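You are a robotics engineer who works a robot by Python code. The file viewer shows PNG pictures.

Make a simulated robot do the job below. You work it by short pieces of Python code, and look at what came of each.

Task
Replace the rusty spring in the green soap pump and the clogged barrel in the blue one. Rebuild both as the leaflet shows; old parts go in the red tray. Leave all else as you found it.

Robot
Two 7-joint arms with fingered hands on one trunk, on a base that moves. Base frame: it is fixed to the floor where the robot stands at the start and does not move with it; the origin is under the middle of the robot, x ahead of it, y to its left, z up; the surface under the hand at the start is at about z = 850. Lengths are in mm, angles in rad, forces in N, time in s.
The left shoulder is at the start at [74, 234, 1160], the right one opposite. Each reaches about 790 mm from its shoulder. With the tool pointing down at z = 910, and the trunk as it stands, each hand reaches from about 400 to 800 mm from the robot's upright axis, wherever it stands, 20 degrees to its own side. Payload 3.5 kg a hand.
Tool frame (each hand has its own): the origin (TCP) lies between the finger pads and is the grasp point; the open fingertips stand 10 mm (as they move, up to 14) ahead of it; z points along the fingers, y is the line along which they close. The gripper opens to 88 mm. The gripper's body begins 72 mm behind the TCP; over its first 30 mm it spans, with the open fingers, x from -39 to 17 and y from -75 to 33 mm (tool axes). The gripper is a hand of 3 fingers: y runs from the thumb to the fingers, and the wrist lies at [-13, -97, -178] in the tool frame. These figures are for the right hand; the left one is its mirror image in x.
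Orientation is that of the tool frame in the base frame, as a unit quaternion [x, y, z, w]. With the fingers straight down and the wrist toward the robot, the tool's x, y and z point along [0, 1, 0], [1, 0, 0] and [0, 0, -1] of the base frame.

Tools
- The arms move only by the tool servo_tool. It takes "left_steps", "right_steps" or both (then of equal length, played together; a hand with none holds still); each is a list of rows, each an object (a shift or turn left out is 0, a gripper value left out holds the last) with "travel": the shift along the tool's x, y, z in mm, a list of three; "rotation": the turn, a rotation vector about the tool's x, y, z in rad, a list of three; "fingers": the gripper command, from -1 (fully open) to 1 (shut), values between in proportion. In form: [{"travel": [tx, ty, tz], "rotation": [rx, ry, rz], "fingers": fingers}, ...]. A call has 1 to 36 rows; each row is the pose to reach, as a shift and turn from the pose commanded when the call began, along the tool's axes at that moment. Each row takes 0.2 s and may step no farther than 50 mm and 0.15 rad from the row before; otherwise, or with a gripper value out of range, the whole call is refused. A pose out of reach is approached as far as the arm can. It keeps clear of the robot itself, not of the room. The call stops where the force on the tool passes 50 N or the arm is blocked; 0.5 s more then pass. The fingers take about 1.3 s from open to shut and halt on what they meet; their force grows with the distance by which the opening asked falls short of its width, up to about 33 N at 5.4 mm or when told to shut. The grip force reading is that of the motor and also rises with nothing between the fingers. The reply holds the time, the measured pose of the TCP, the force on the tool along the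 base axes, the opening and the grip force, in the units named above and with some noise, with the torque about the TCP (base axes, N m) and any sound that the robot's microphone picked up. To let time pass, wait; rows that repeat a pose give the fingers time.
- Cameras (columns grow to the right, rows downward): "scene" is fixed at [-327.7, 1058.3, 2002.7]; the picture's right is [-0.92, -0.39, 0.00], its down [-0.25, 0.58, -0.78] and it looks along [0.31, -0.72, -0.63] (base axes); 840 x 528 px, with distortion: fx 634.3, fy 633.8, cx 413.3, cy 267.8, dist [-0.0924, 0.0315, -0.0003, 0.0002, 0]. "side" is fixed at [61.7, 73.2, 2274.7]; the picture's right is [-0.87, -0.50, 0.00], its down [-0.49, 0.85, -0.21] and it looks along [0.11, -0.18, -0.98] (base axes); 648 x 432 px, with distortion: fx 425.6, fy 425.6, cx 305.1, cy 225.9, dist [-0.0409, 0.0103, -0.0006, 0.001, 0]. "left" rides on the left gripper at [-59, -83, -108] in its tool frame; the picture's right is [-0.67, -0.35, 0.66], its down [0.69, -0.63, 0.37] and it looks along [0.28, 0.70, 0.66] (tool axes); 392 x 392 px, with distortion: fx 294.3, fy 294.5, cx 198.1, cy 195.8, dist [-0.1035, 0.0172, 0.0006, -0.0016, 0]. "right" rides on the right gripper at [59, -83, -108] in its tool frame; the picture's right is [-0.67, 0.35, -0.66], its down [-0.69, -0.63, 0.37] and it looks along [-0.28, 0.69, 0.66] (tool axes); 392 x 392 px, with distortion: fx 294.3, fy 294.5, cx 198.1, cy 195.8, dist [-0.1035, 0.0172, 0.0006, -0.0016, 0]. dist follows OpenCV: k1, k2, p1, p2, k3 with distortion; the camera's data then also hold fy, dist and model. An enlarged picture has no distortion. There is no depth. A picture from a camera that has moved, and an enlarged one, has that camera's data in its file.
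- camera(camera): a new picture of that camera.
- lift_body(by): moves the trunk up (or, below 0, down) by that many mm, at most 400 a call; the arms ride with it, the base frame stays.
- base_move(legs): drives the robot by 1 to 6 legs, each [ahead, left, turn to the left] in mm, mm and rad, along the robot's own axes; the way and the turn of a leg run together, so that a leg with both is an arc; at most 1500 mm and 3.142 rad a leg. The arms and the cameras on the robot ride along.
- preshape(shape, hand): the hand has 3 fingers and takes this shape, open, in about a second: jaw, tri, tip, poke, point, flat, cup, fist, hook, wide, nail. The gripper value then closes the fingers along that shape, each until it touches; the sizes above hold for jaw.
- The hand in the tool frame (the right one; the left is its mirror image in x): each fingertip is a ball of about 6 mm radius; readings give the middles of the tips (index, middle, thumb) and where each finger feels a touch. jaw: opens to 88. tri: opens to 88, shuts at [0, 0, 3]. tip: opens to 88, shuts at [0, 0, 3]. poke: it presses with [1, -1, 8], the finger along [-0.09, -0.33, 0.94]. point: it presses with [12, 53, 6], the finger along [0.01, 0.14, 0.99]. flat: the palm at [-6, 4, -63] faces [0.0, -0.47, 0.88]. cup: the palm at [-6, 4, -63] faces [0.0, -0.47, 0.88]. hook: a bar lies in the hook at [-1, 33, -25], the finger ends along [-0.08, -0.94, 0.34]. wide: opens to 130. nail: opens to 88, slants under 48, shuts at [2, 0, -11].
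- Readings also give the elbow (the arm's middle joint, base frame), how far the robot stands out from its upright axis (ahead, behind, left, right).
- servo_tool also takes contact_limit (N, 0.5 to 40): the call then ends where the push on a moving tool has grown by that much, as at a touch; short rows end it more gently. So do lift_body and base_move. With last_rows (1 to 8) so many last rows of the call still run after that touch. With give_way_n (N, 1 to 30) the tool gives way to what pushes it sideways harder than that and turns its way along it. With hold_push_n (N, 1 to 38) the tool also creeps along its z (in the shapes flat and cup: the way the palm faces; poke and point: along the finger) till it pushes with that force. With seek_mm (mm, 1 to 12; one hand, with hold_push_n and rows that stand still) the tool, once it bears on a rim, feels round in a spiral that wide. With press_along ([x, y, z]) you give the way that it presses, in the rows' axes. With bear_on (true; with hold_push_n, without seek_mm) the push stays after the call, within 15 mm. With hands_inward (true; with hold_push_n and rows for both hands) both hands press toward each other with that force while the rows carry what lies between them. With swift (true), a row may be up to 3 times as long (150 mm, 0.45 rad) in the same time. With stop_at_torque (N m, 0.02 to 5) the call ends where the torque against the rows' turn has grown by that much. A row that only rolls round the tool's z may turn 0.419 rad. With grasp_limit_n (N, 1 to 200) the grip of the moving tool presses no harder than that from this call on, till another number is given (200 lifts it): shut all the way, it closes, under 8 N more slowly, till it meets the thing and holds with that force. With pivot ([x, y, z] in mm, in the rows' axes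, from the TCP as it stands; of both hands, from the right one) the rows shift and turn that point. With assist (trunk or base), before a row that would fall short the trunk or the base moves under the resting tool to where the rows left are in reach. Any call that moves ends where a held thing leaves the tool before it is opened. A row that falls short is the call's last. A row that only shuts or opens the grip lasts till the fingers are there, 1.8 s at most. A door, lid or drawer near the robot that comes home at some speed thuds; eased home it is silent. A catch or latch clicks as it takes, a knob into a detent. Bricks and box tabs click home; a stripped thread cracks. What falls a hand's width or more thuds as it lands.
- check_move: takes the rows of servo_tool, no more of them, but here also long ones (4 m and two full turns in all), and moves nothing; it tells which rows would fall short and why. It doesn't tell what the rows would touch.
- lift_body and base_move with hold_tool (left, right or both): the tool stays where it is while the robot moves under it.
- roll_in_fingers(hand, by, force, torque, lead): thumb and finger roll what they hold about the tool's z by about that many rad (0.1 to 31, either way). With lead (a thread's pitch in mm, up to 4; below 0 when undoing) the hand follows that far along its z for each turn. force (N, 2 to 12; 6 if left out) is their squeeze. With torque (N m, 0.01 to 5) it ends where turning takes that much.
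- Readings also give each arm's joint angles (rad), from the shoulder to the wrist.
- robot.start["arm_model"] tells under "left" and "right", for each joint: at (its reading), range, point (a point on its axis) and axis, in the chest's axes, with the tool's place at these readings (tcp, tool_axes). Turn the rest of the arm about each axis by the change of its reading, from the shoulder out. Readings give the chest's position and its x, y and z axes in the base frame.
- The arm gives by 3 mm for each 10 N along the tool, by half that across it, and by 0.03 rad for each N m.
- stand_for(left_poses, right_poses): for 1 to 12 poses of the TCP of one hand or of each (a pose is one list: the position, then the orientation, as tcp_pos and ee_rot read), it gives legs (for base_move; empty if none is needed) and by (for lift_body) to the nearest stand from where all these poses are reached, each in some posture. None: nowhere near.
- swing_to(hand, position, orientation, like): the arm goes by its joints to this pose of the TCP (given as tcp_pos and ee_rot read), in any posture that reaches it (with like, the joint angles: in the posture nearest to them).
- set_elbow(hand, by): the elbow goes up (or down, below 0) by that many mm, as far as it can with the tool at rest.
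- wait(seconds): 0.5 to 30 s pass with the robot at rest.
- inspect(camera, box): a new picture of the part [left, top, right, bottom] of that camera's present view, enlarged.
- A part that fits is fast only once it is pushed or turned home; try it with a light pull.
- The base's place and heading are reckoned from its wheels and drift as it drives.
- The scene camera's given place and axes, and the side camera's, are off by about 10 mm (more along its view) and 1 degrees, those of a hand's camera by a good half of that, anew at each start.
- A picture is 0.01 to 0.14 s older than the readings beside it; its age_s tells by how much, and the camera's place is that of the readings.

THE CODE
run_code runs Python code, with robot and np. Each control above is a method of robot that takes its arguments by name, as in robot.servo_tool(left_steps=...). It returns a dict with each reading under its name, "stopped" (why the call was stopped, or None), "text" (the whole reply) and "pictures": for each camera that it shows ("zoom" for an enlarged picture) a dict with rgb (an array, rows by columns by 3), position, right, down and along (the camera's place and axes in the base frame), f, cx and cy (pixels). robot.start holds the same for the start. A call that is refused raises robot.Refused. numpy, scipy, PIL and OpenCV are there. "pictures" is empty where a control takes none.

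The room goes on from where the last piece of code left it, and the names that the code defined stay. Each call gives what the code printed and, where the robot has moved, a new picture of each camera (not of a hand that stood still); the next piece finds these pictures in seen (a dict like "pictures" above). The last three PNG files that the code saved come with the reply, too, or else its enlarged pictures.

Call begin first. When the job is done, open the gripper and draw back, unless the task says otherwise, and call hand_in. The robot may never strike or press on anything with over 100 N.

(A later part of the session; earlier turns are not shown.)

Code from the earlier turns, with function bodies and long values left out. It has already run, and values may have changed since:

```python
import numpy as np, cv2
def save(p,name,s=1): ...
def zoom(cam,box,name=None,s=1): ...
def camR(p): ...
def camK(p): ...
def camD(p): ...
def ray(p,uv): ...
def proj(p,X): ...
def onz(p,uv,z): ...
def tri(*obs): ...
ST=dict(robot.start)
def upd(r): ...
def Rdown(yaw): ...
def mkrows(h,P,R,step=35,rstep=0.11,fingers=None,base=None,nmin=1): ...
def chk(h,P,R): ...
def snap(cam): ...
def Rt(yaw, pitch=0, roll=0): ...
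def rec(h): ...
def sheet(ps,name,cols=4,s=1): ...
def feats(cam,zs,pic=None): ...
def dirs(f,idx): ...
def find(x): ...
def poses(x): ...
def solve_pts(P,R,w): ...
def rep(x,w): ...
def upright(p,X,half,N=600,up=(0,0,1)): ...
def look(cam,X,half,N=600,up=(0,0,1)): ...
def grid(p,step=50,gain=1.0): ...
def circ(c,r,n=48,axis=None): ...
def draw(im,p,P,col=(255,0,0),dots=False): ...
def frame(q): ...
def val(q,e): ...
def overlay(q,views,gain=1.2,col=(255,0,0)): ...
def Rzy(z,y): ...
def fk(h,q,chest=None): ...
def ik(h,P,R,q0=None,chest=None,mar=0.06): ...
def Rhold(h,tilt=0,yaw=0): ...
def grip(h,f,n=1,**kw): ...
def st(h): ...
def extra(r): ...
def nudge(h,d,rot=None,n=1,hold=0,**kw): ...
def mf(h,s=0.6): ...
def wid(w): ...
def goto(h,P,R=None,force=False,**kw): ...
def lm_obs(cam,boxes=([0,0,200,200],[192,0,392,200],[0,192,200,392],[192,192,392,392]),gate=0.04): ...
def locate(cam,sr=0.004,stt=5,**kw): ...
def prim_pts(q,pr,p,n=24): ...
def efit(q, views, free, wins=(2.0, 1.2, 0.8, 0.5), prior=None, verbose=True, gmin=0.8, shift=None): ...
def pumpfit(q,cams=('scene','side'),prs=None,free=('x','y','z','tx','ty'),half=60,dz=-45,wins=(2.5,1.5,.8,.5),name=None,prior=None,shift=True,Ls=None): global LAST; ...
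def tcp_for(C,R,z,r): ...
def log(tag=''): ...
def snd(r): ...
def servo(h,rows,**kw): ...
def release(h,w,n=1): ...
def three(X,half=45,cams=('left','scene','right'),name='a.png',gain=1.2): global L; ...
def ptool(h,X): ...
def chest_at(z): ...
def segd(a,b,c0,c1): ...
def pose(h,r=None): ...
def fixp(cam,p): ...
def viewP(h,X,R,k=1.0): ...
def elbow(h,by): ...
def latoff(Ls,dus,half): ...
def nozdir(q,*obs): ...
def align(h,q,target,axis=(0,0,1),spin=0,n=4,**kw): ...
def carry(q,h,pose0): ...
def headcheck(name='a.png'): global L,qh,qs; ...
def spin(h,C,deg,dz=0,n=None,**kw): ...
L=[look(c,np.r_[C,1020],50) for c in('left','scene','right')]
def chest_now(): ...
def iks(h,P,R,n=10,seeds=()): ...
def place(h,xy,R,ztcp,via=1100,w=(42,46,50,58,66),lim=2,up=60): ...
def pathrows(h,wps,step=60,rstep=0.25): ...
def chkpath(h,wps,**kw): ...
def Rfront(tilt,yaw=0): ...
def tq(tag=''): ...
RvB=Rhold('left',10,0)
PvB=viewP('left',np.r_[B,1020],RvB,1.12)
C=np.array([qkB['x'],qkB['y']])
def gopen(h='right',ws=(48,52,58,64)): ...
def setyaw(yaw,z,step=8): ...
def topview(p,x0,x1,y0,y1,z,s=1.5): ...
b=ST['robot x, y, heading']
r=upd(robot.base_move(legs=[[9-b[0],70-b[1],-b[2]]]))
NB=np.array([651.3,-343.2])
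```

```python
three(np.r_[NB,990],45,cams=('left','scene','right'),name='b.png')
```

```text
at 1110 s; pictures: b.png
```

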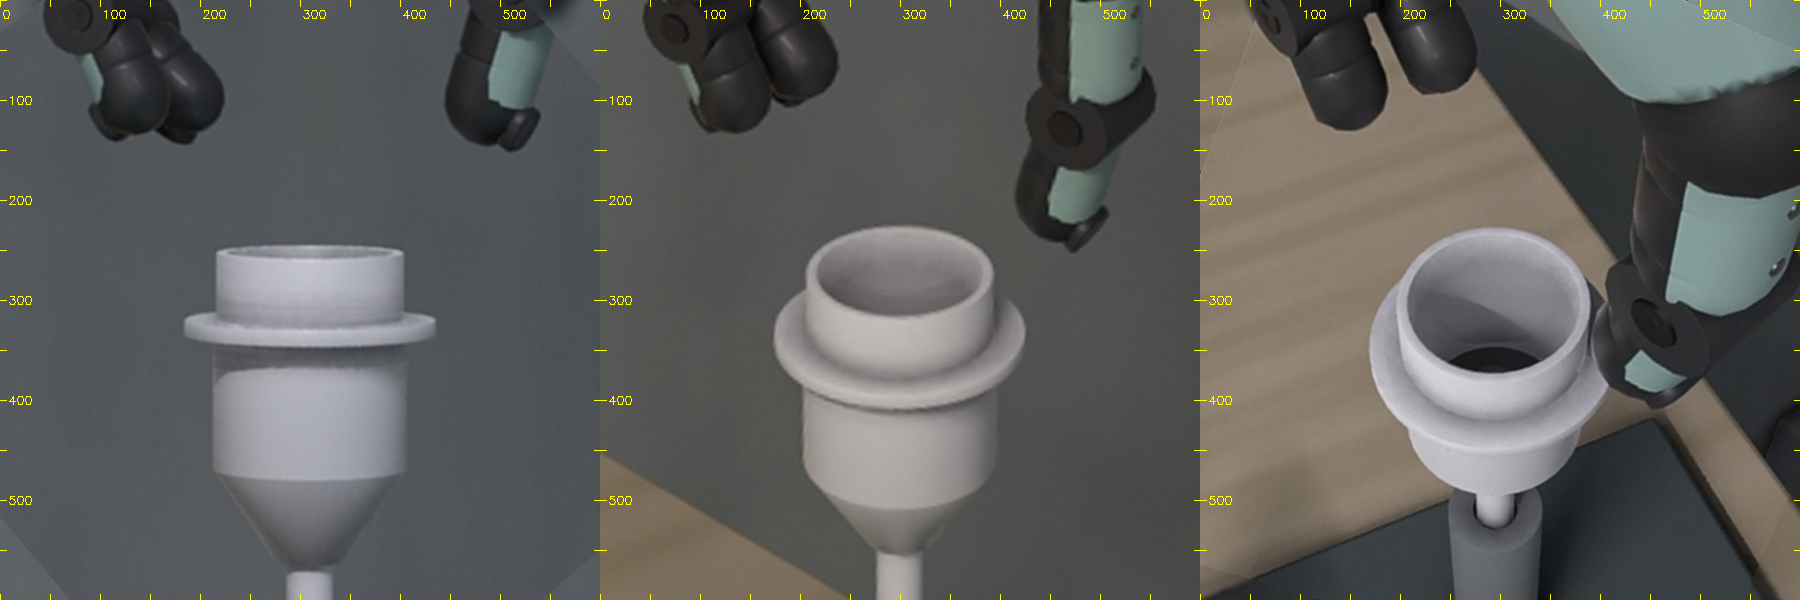

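```python
o=latoff(L,[None,-1,-7],45); NB2=NB+o[:2]*0.8
goto('right',np.r_[NB2,1002]-Rt(-5).apply([0,-1,0]),Rt(-5),fix=1,contact_limit=2,step=8)
goto('right',np.r_[NB2,994]-Rt(-5).apply([0,-1,0]),Rt(-5),contact_limit=2,step=3); st('right')
servo('right',[{'fingers':wid(x)} for x in (38,)]); st('right')
three(np.r_[NB,990],45,cams=('left','scene','right'),name='b.png')
```

```text
offset [-1.85  2.91] res [-0.  0.]
goto err right [-0.82 -1.74  0.6 ] [ 0.08 -0.08 -0.03]
goto err right [ 0.18 -0.24  2.3 ] [ 0.08 -0.08 -0.03]
right p [ 650.  -341.6  996.3] F [-1.1, 0.2, -0.3] T [0.0, 0.01, -0.02] w 43.3 gf 0.2 tips [[7.9, 28.3, 3.3], [-6.3, 26.4, 4.4], [0.1, -29.1, 1.6]]
right p [ 649.9 -341.6  996.4] F [-0.5, 0.0, 0.0] T [-0.04, 0.0, -0.01] w 37.8 gf 0.0 tips [[7.5, 25.7, 2.4], [-7.7, 23.8, 3.1], [-0.1, -24.0, 3.0]]
at 1113 s; pictures: scene, right, side, b.png
```

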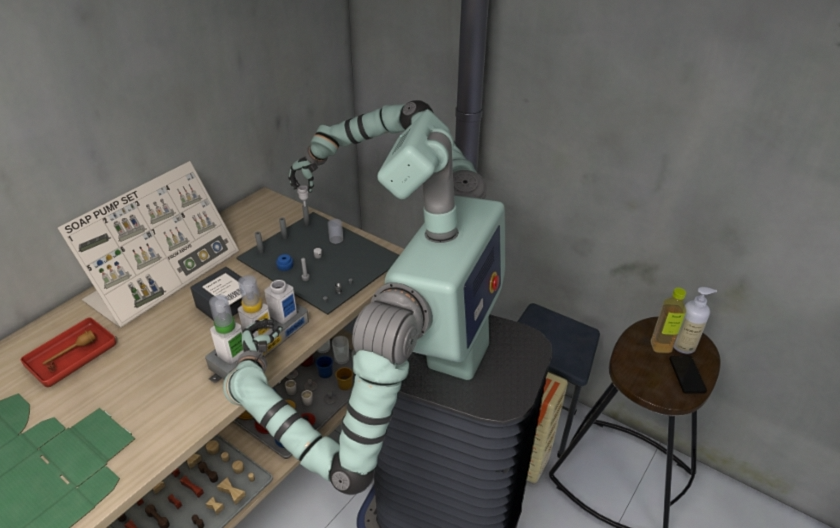

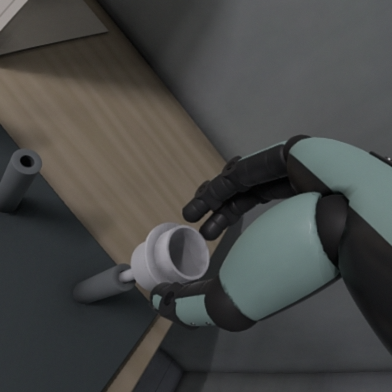

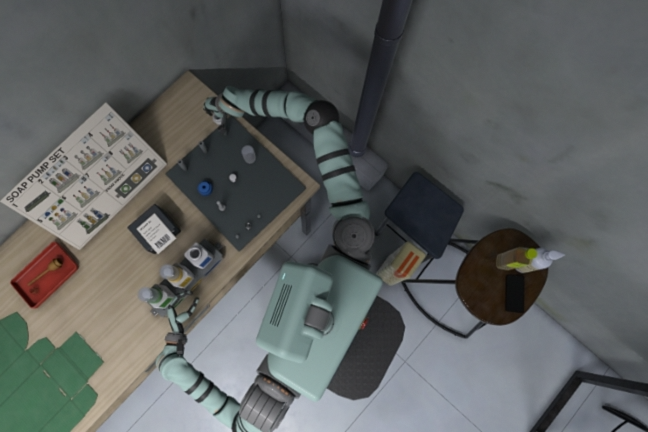

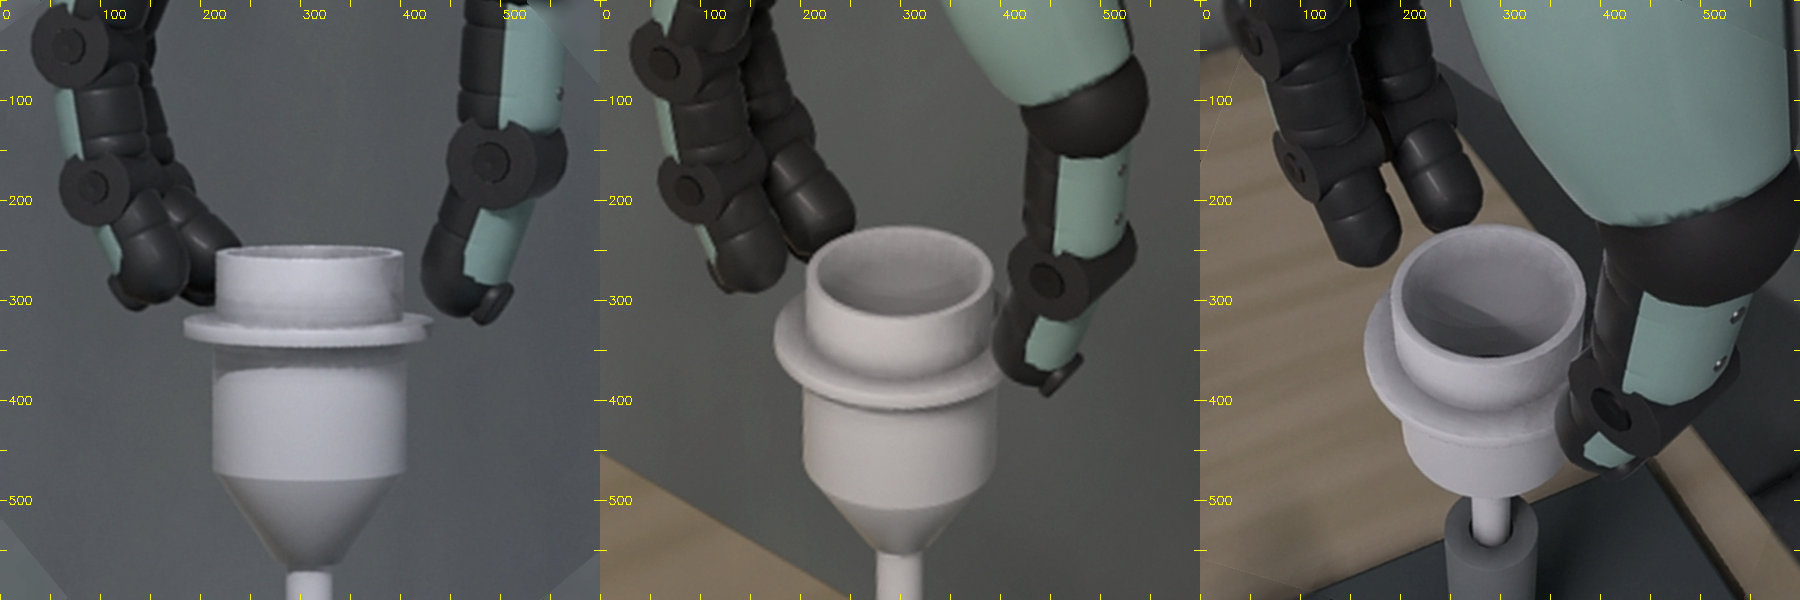

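```python
nudge('right',[0.8,0.4,-1.3],n=2); st('right')
servo('right',[{'fingers':wid(x)} for x in (34,30,26)]+[{'fingers':1.0}],grasp_limit_n=4); st('right'); print(ST['right_touch'])
nb_get=pose('right')
nudge('right',[0,0,15],n=8,contact_limit=2); log(); st('right')
three(np.r_[NB,995],45,cams=('left','scene','right'),name='b.png')
```

```text
right p [ 650.3 -341.5  994.4] F [-0.6, -0.5, -0.8] T [0.01, -0.03, -0.02] w 38.4 gf 0.1 tips [[7.5, 25.7, 2.4], [-7.7, 23.8, 3.1], [-0.4, -26.0, 2.9]]
right p [ 650.2 -341.6  994.5] F [-0.2, 0.6, -0.4] T [0.01, 0.03, 0.03] w 23.6 gf 4.2 tips [[7.2, 18.2, 2.8], [-6.9, 16.1, 2.6], [0.6, -18.2, 3.3]]
[[6.3, 13.3, 2.8], [-5.1, 13.1, 3.0], [1.9, -13.4, 1.8]]
 R [ 650.1 -340.6 1009. ] [-0.28  0.3  -0.35] 22.0 | L [405.  192.2 968.7] [-0.12 -0.12 -0.32] 13.3
right p [ 650.1 -340.6 1009. ] F [0.0, -0.9, -1.2] T [-0.02, 0.01, -0.02] w 22.0 gf 4.0 tips [[8.6, 18.2, 4.6], [-6.9, 16.1, 2.6], [1.2, -16.8, 1.7]]
at 1118 s; pictures: scene, right, side, b.png
```

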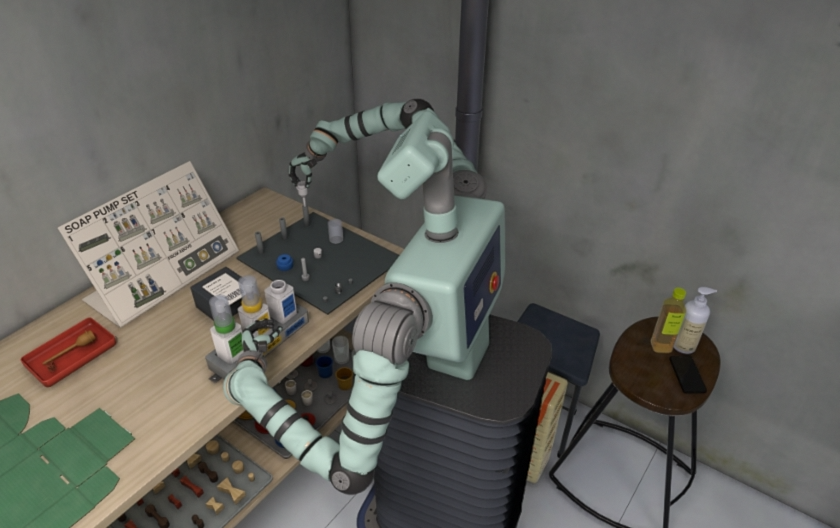

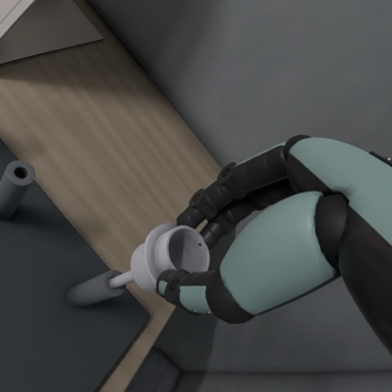

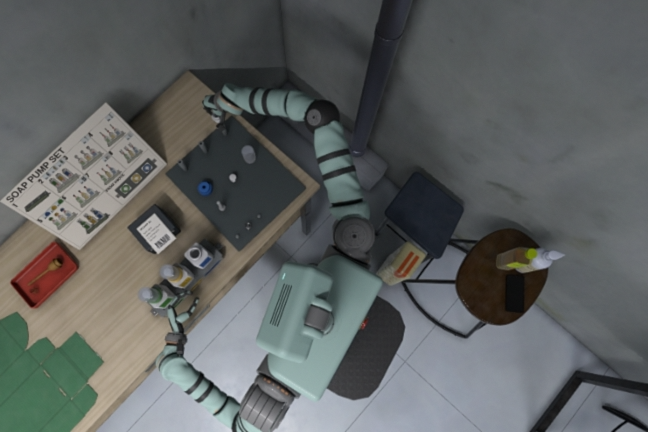

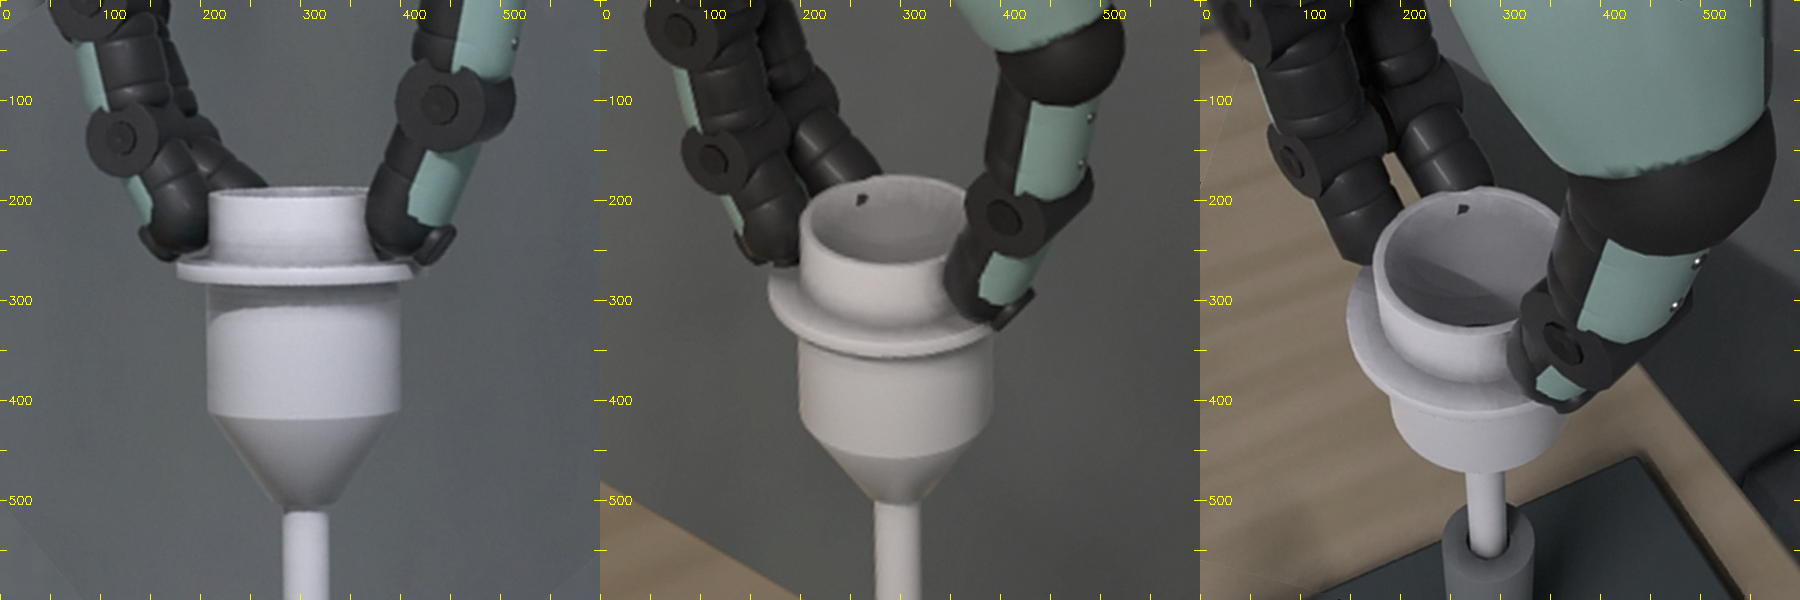

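```python
r=nudge('right',[0,0,70],n=14,contact_limit=2); log(); st('right')
assert not r['stopped']
goto('right',[640,-320,1125],Rt(-5))
goto('right',[540,-120,1150],Rt(8))
goto('right',np.r_[C,1150],Rt(20),fix=1); st('right'); print(ST['right_touch'])
three(np.r_[C,1060],90,name='b.png')
```

```text
R [ 649.7 -339.7 1080.3] [ 0.17 -0.23  0.05] 20.8 | L [405.  192.2 968.7] [-0.05 -0.03 -0.11] 13.3
right p [ 649.7 -339.7 1080.3] F [-0.2, 0.3, 0.0] T [-0.02, 0.0, -0.01] w 20.8 gf 4.5 tips [[7.9, 18.0, 3.0], [-7.2, 16.9, 3.7], [0.5, -17.5, 3.0]]
goto err right [ 1.49 -2.39 -0.2 ] [-0.07 -0.09 -0.05]
right p [ 467.9   75.5 1149.8] F [0.0, 0.0, -0.8] T [0.0, -0.01, 0.01] w 20.3 gf 3.9 tips [[7.9, 18.0, 3.0], [-7.2, 16.9, 3.7], [1.0, -16.8, 3.0]]
[[6.3, 14.7, 3.9], [-4.2, 11.9, 3.6], [0.8, -13.1, 2.2]]
at 1128 s; pictures: scene, right, side, b.png
```

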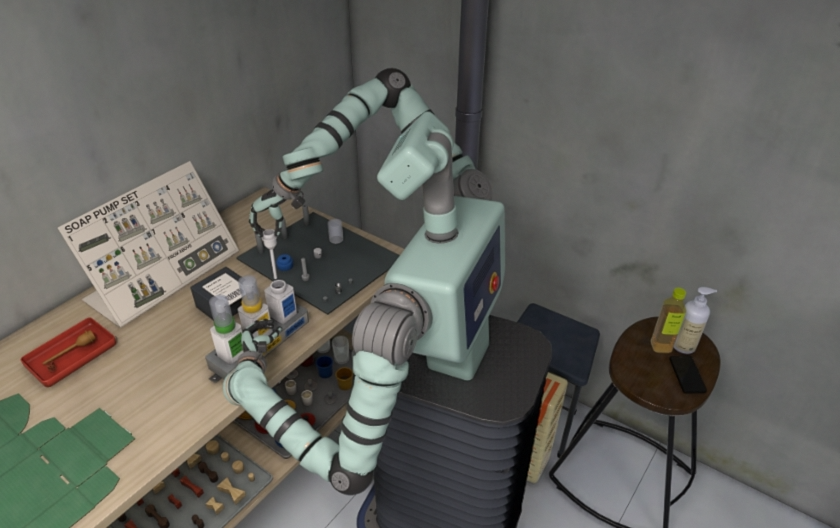

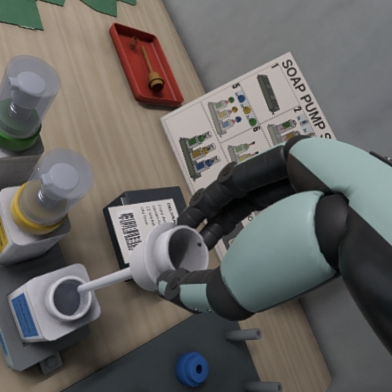

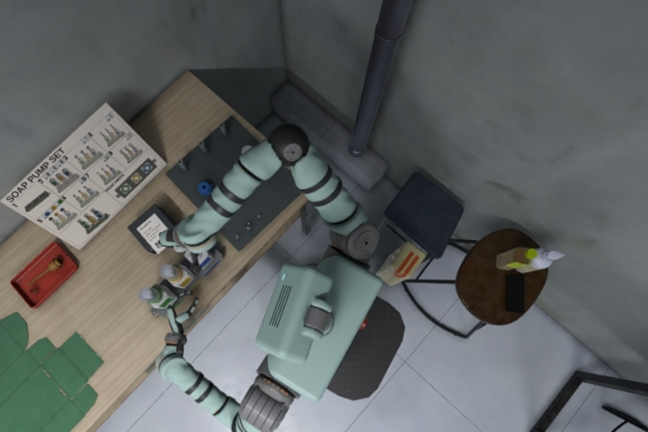

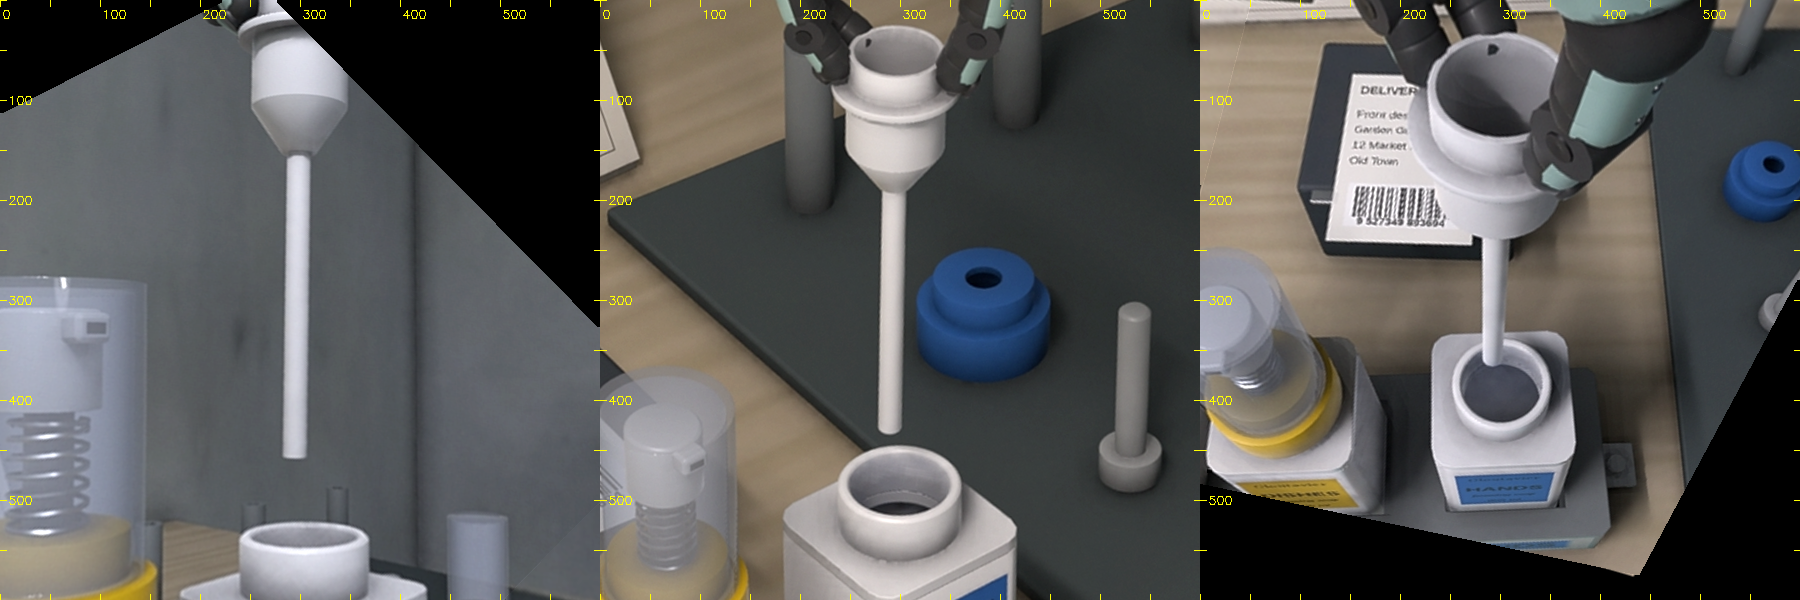

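```python
r=goto('right',np.r_[C+[-0.5,-0.5],1033],Rt(20),contact_limit=2,step=8); st('right')
three(np.r_[C,1000],45,name='b.png')
```

```text
goto err right [-0.01  4.51 -0.3 ] [-0.07 -0.09 -0.05]
right p [ 465.9   81.9 1032.7] F [-0.2, -0.7, -0.6] T [0.03, 0.04, -0.01] w 20.3 gf 3.7 tips [[7.9, 18.0, 3.0], [-7.2, 16.9, 3.7], [1.0, -16.8, 3.0]]
at 1133 s; pictures: scene, right, side, b.png
```

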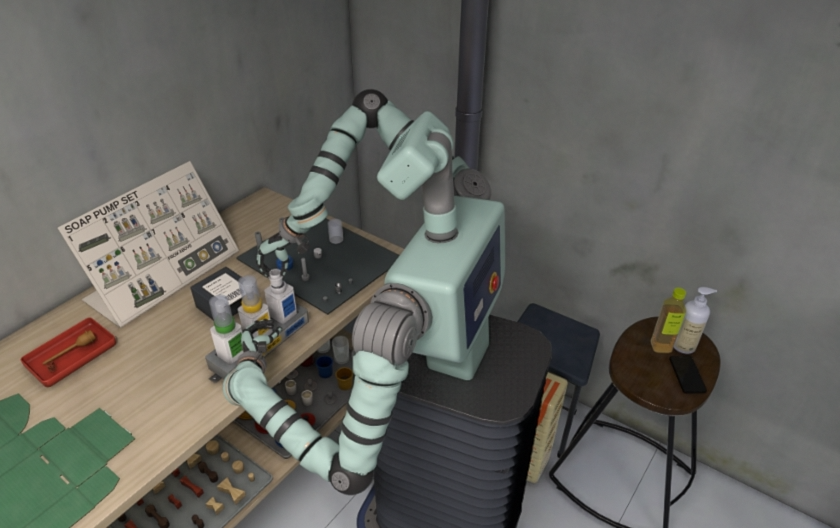

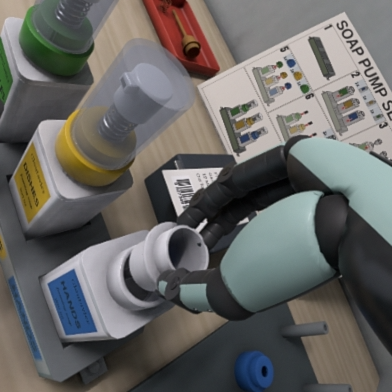

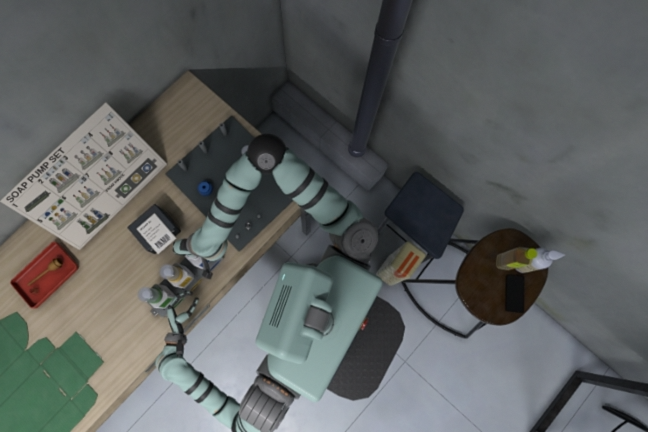

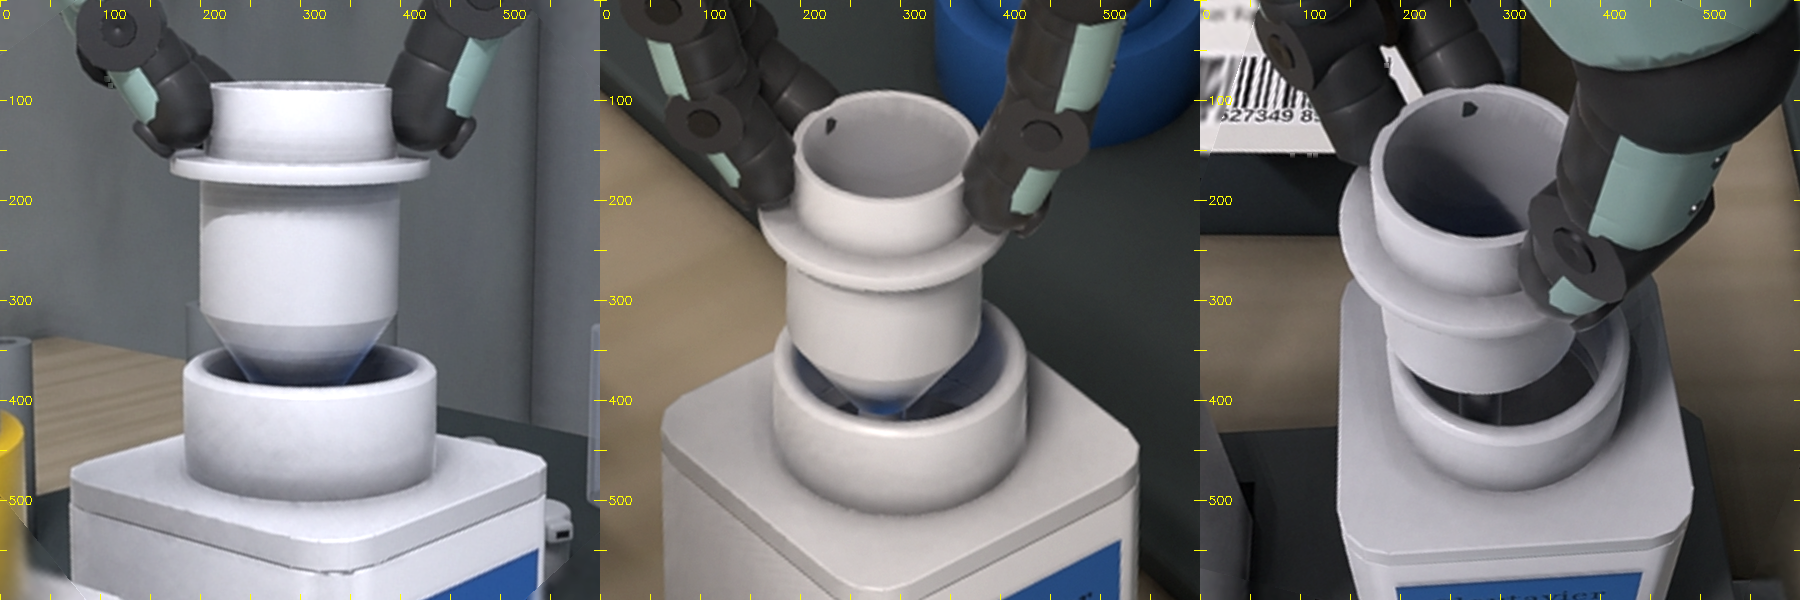

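```python
o=latoff(L,[12,17,30],45)
p=pose('right')[0]
goto('right',p+o+[0,0,-3],Rt(20),fix=1,contact_limit=2); st('right')
three(np.r_[C,1000],45,name='b.png')
```

```text
offset [ 0.55 -4.84] res [-0.05  0.07 -0.02]
right p [ 466.4   76.7 1029.4] F [-0.1, 0.4, -0.4] T [-0.01, 0.02, 0.03] w 20.3 gf 4.3 tips [[7.9, 18.0, 3.0], [-7.2, 16.9, 3.7], [1.0, -16.8, 3.0]]
at 1134 s; pictures: scene, right, side, b.png
```

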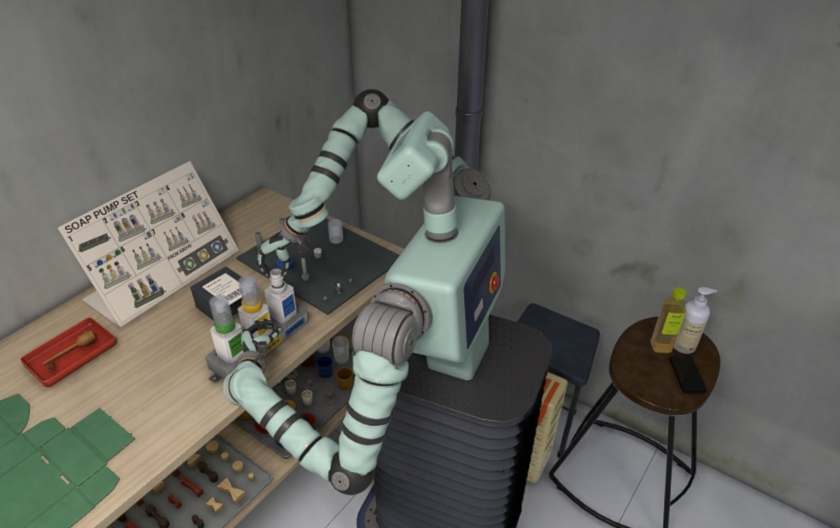

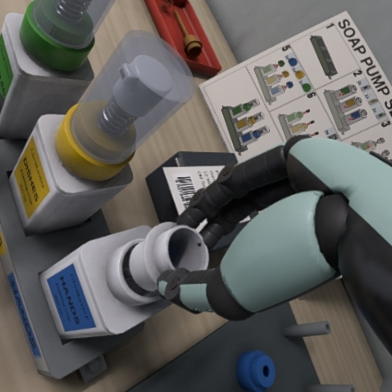

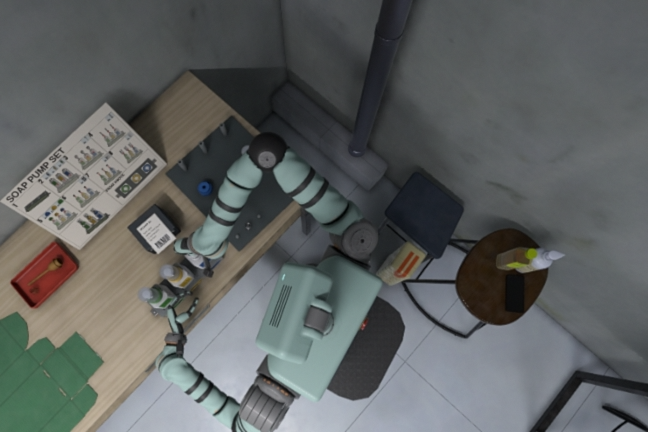

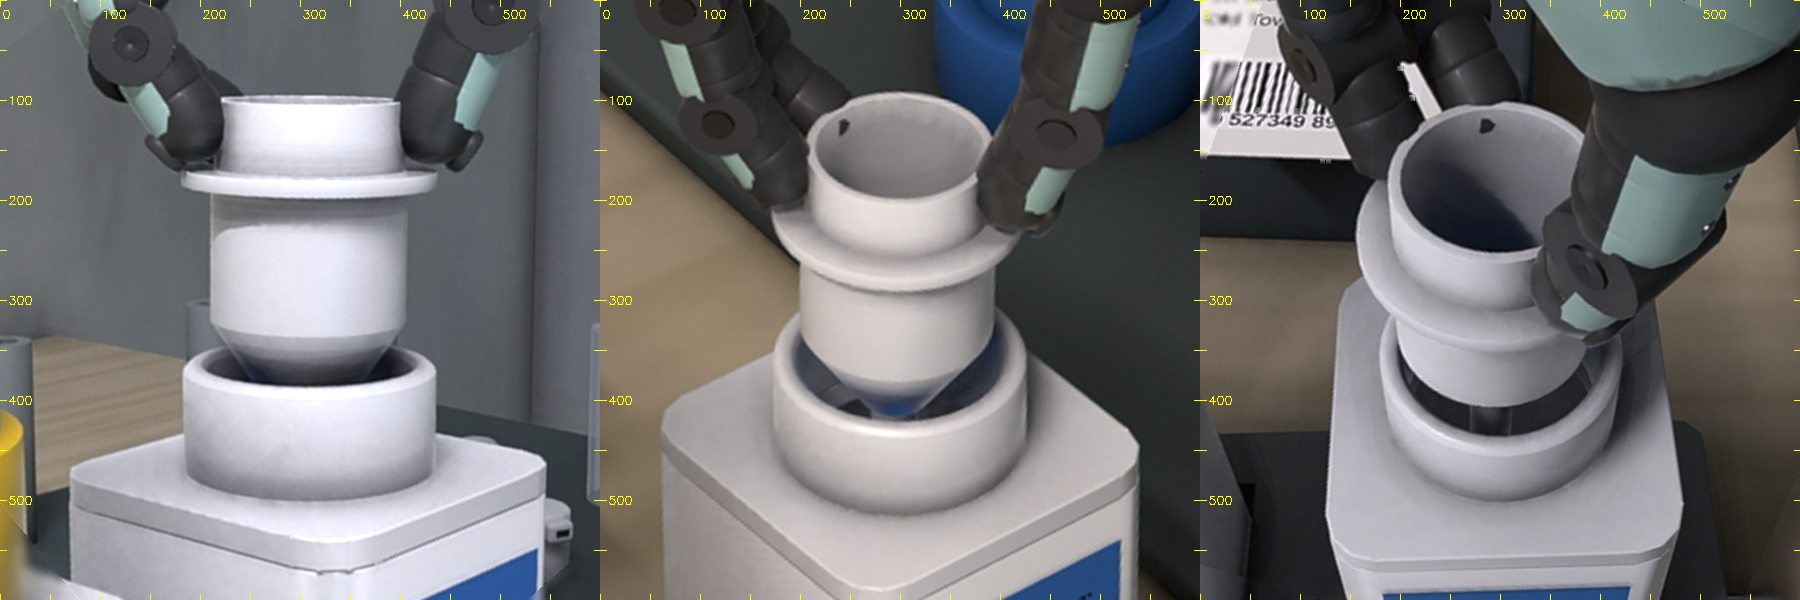

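```python
r=nudge('right',[0,-0.5,-31],n=24,contact_limit=2); log(); st('right')
three(np.r_[C,1000],40,name='b.png')
```

```text
> stopped in row 23 (right hand): the force on the tool changed by as much as was asked; the commanded pose now lies on the row's line, as far along as the tool got
 R [ 466.6   76.  1003.4] [-0.08  0.12  0.34] 20.9 | L [406.5 193.  967.2] [ 0.54 -0.03 -0.33] 13.3
right p [ 466.6   76.  1003.4] F [0.0, -0.4, 0.9] T [-0.04, -0.01, 0.01] w 20.9 gf 3.9 tips [[8.2, 17.2, 3.9], [-7.2, 16.9, 3.7], [1.1, -16.9, 1.3]]
at 1140 s; pictures: scene, right, side, b.png
```

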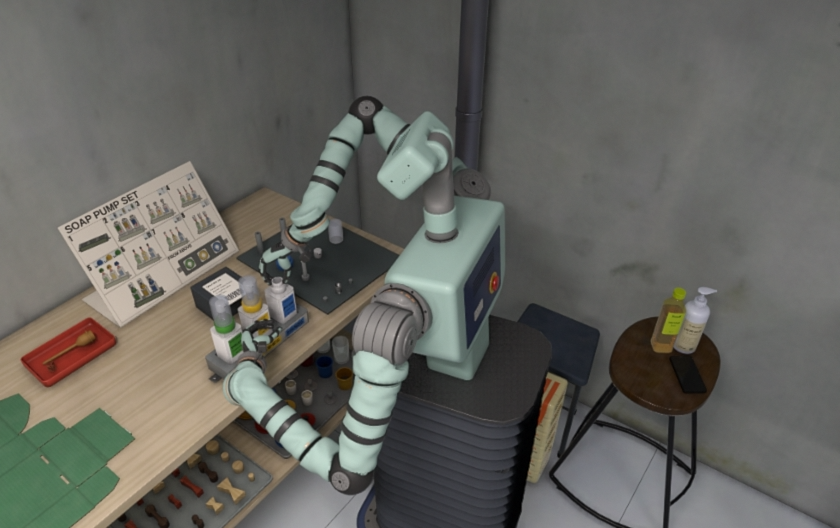

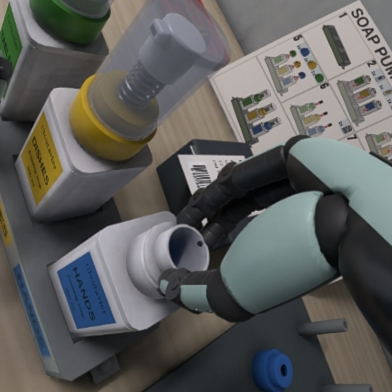

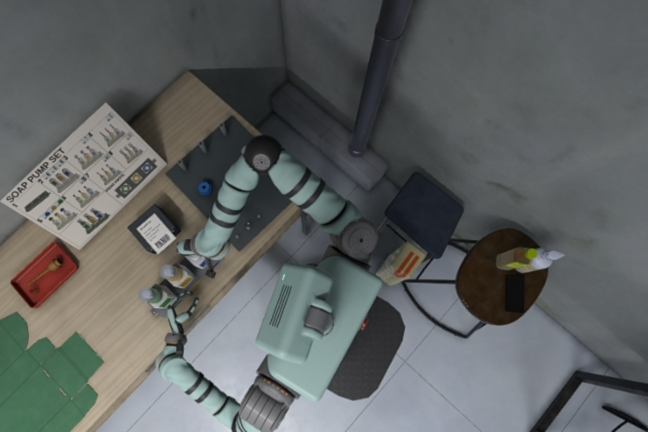

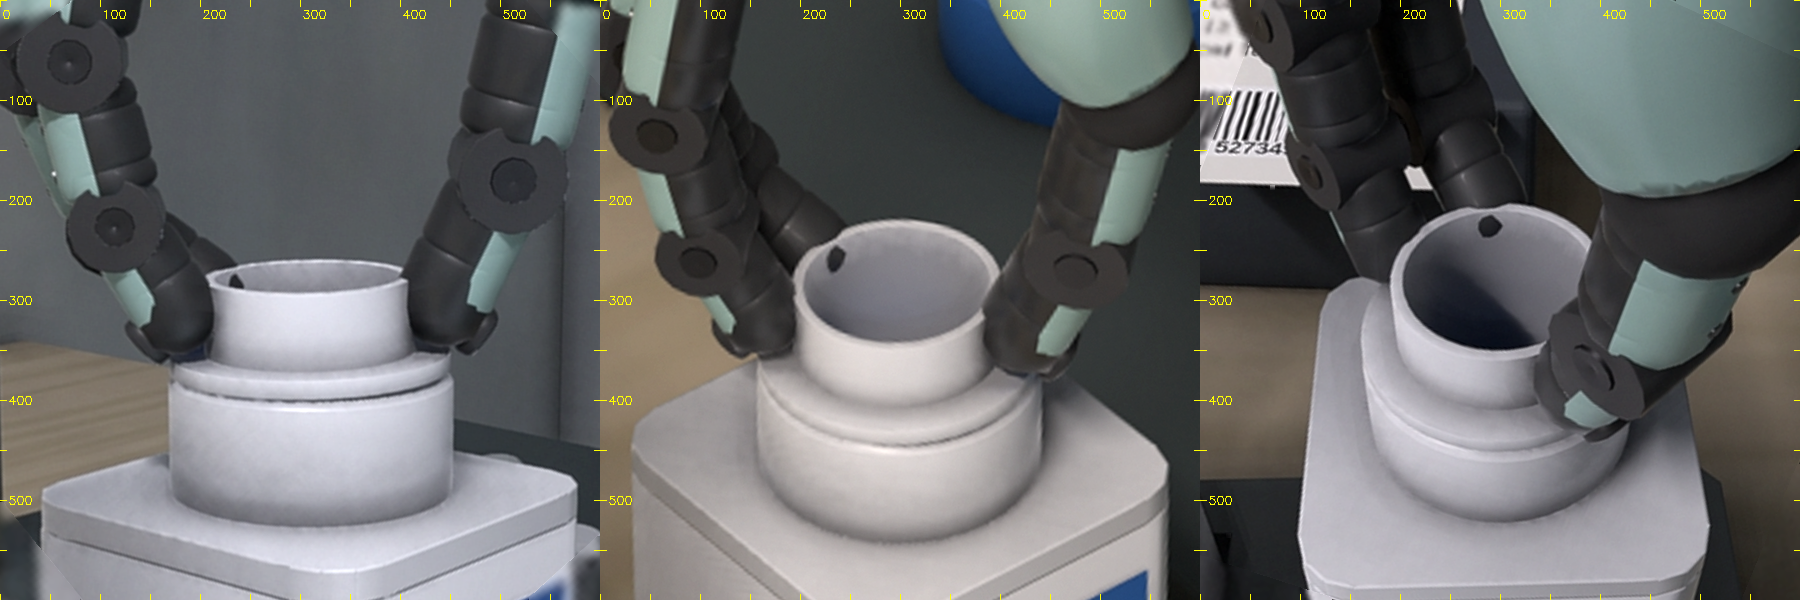

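```python
nudge('right',[0,0,-0.7],n=1); st('right')
servo('right',[{'fingers':wid(x)} for x in (25,29,34,40,44)])
nudge('right',[0,0,45],n=6,contact_limit=2)
three(np.r_[C,1000],40,name='b.png')
```

```text
right p [ 466.6   76.  1003.4] F [-0.4, 0.4, 0.5] T [0.01, 0.0, -0.04] w 20.9 gf 4.2 tips [[8.2, 17.2, 3.9], [-7.2, 16.9, 3.7], [1.1, -16.9, 1.3]]
at 1145 s; pictures: scene, right, side, b.png
```

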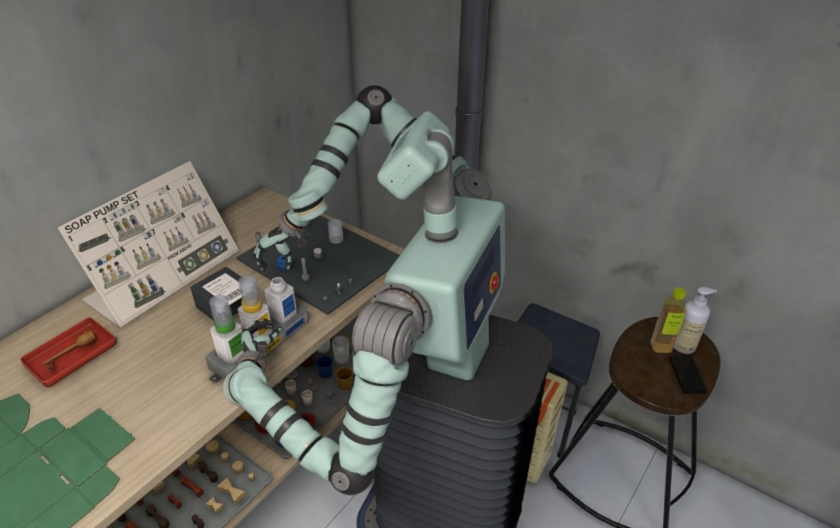

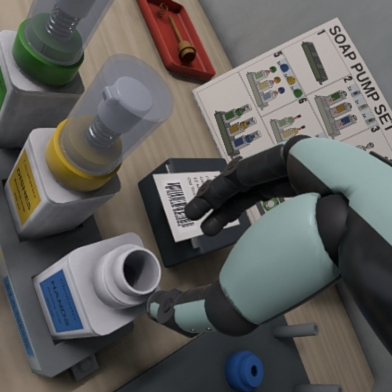

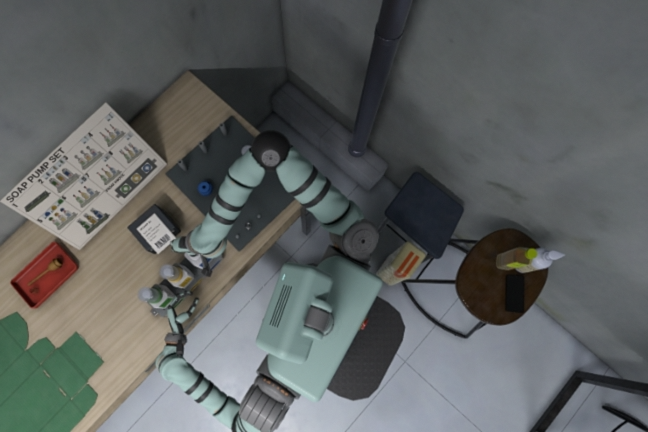

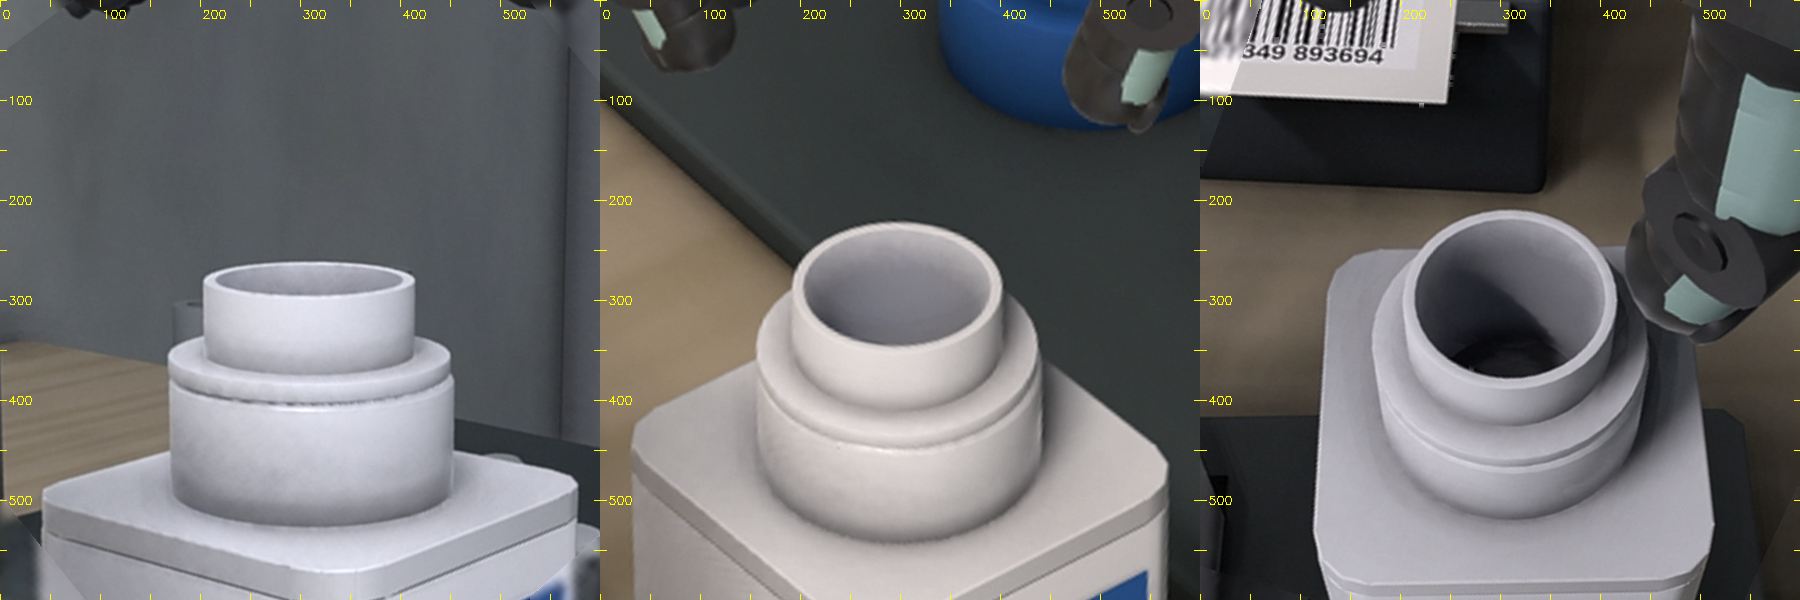

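```python
goto('right',np.r_[C,1080],Rt(20))
goto('right',[508,-95,1060],Rt(12))
grip('right',wid(34),grasp_limit_n=5)
PP=np.array([510,-102.])
goto('right',np.r_[PP,948],Rt(12),fix=1); st('right')
three(np.r_[PP,915],45,cams=('scene','side','right'),name='b.png')
```

```text
goto err right [ 0.9 -1.5  1. ] [ 0.    0.   -0.39]
right p [ 509.9 -103.9  949. ] F [-0.6, 0.8, -0.6] T [-0.01, 0.0, 0.0] w 34.4 gf 0.1 tips [[7.0, 21.5, 2.3], [-7.2, 22.8, 3.7], [0.0, -22.6, 2.2]]
at 1151 s; pictures: scene, right, side, b.png
```

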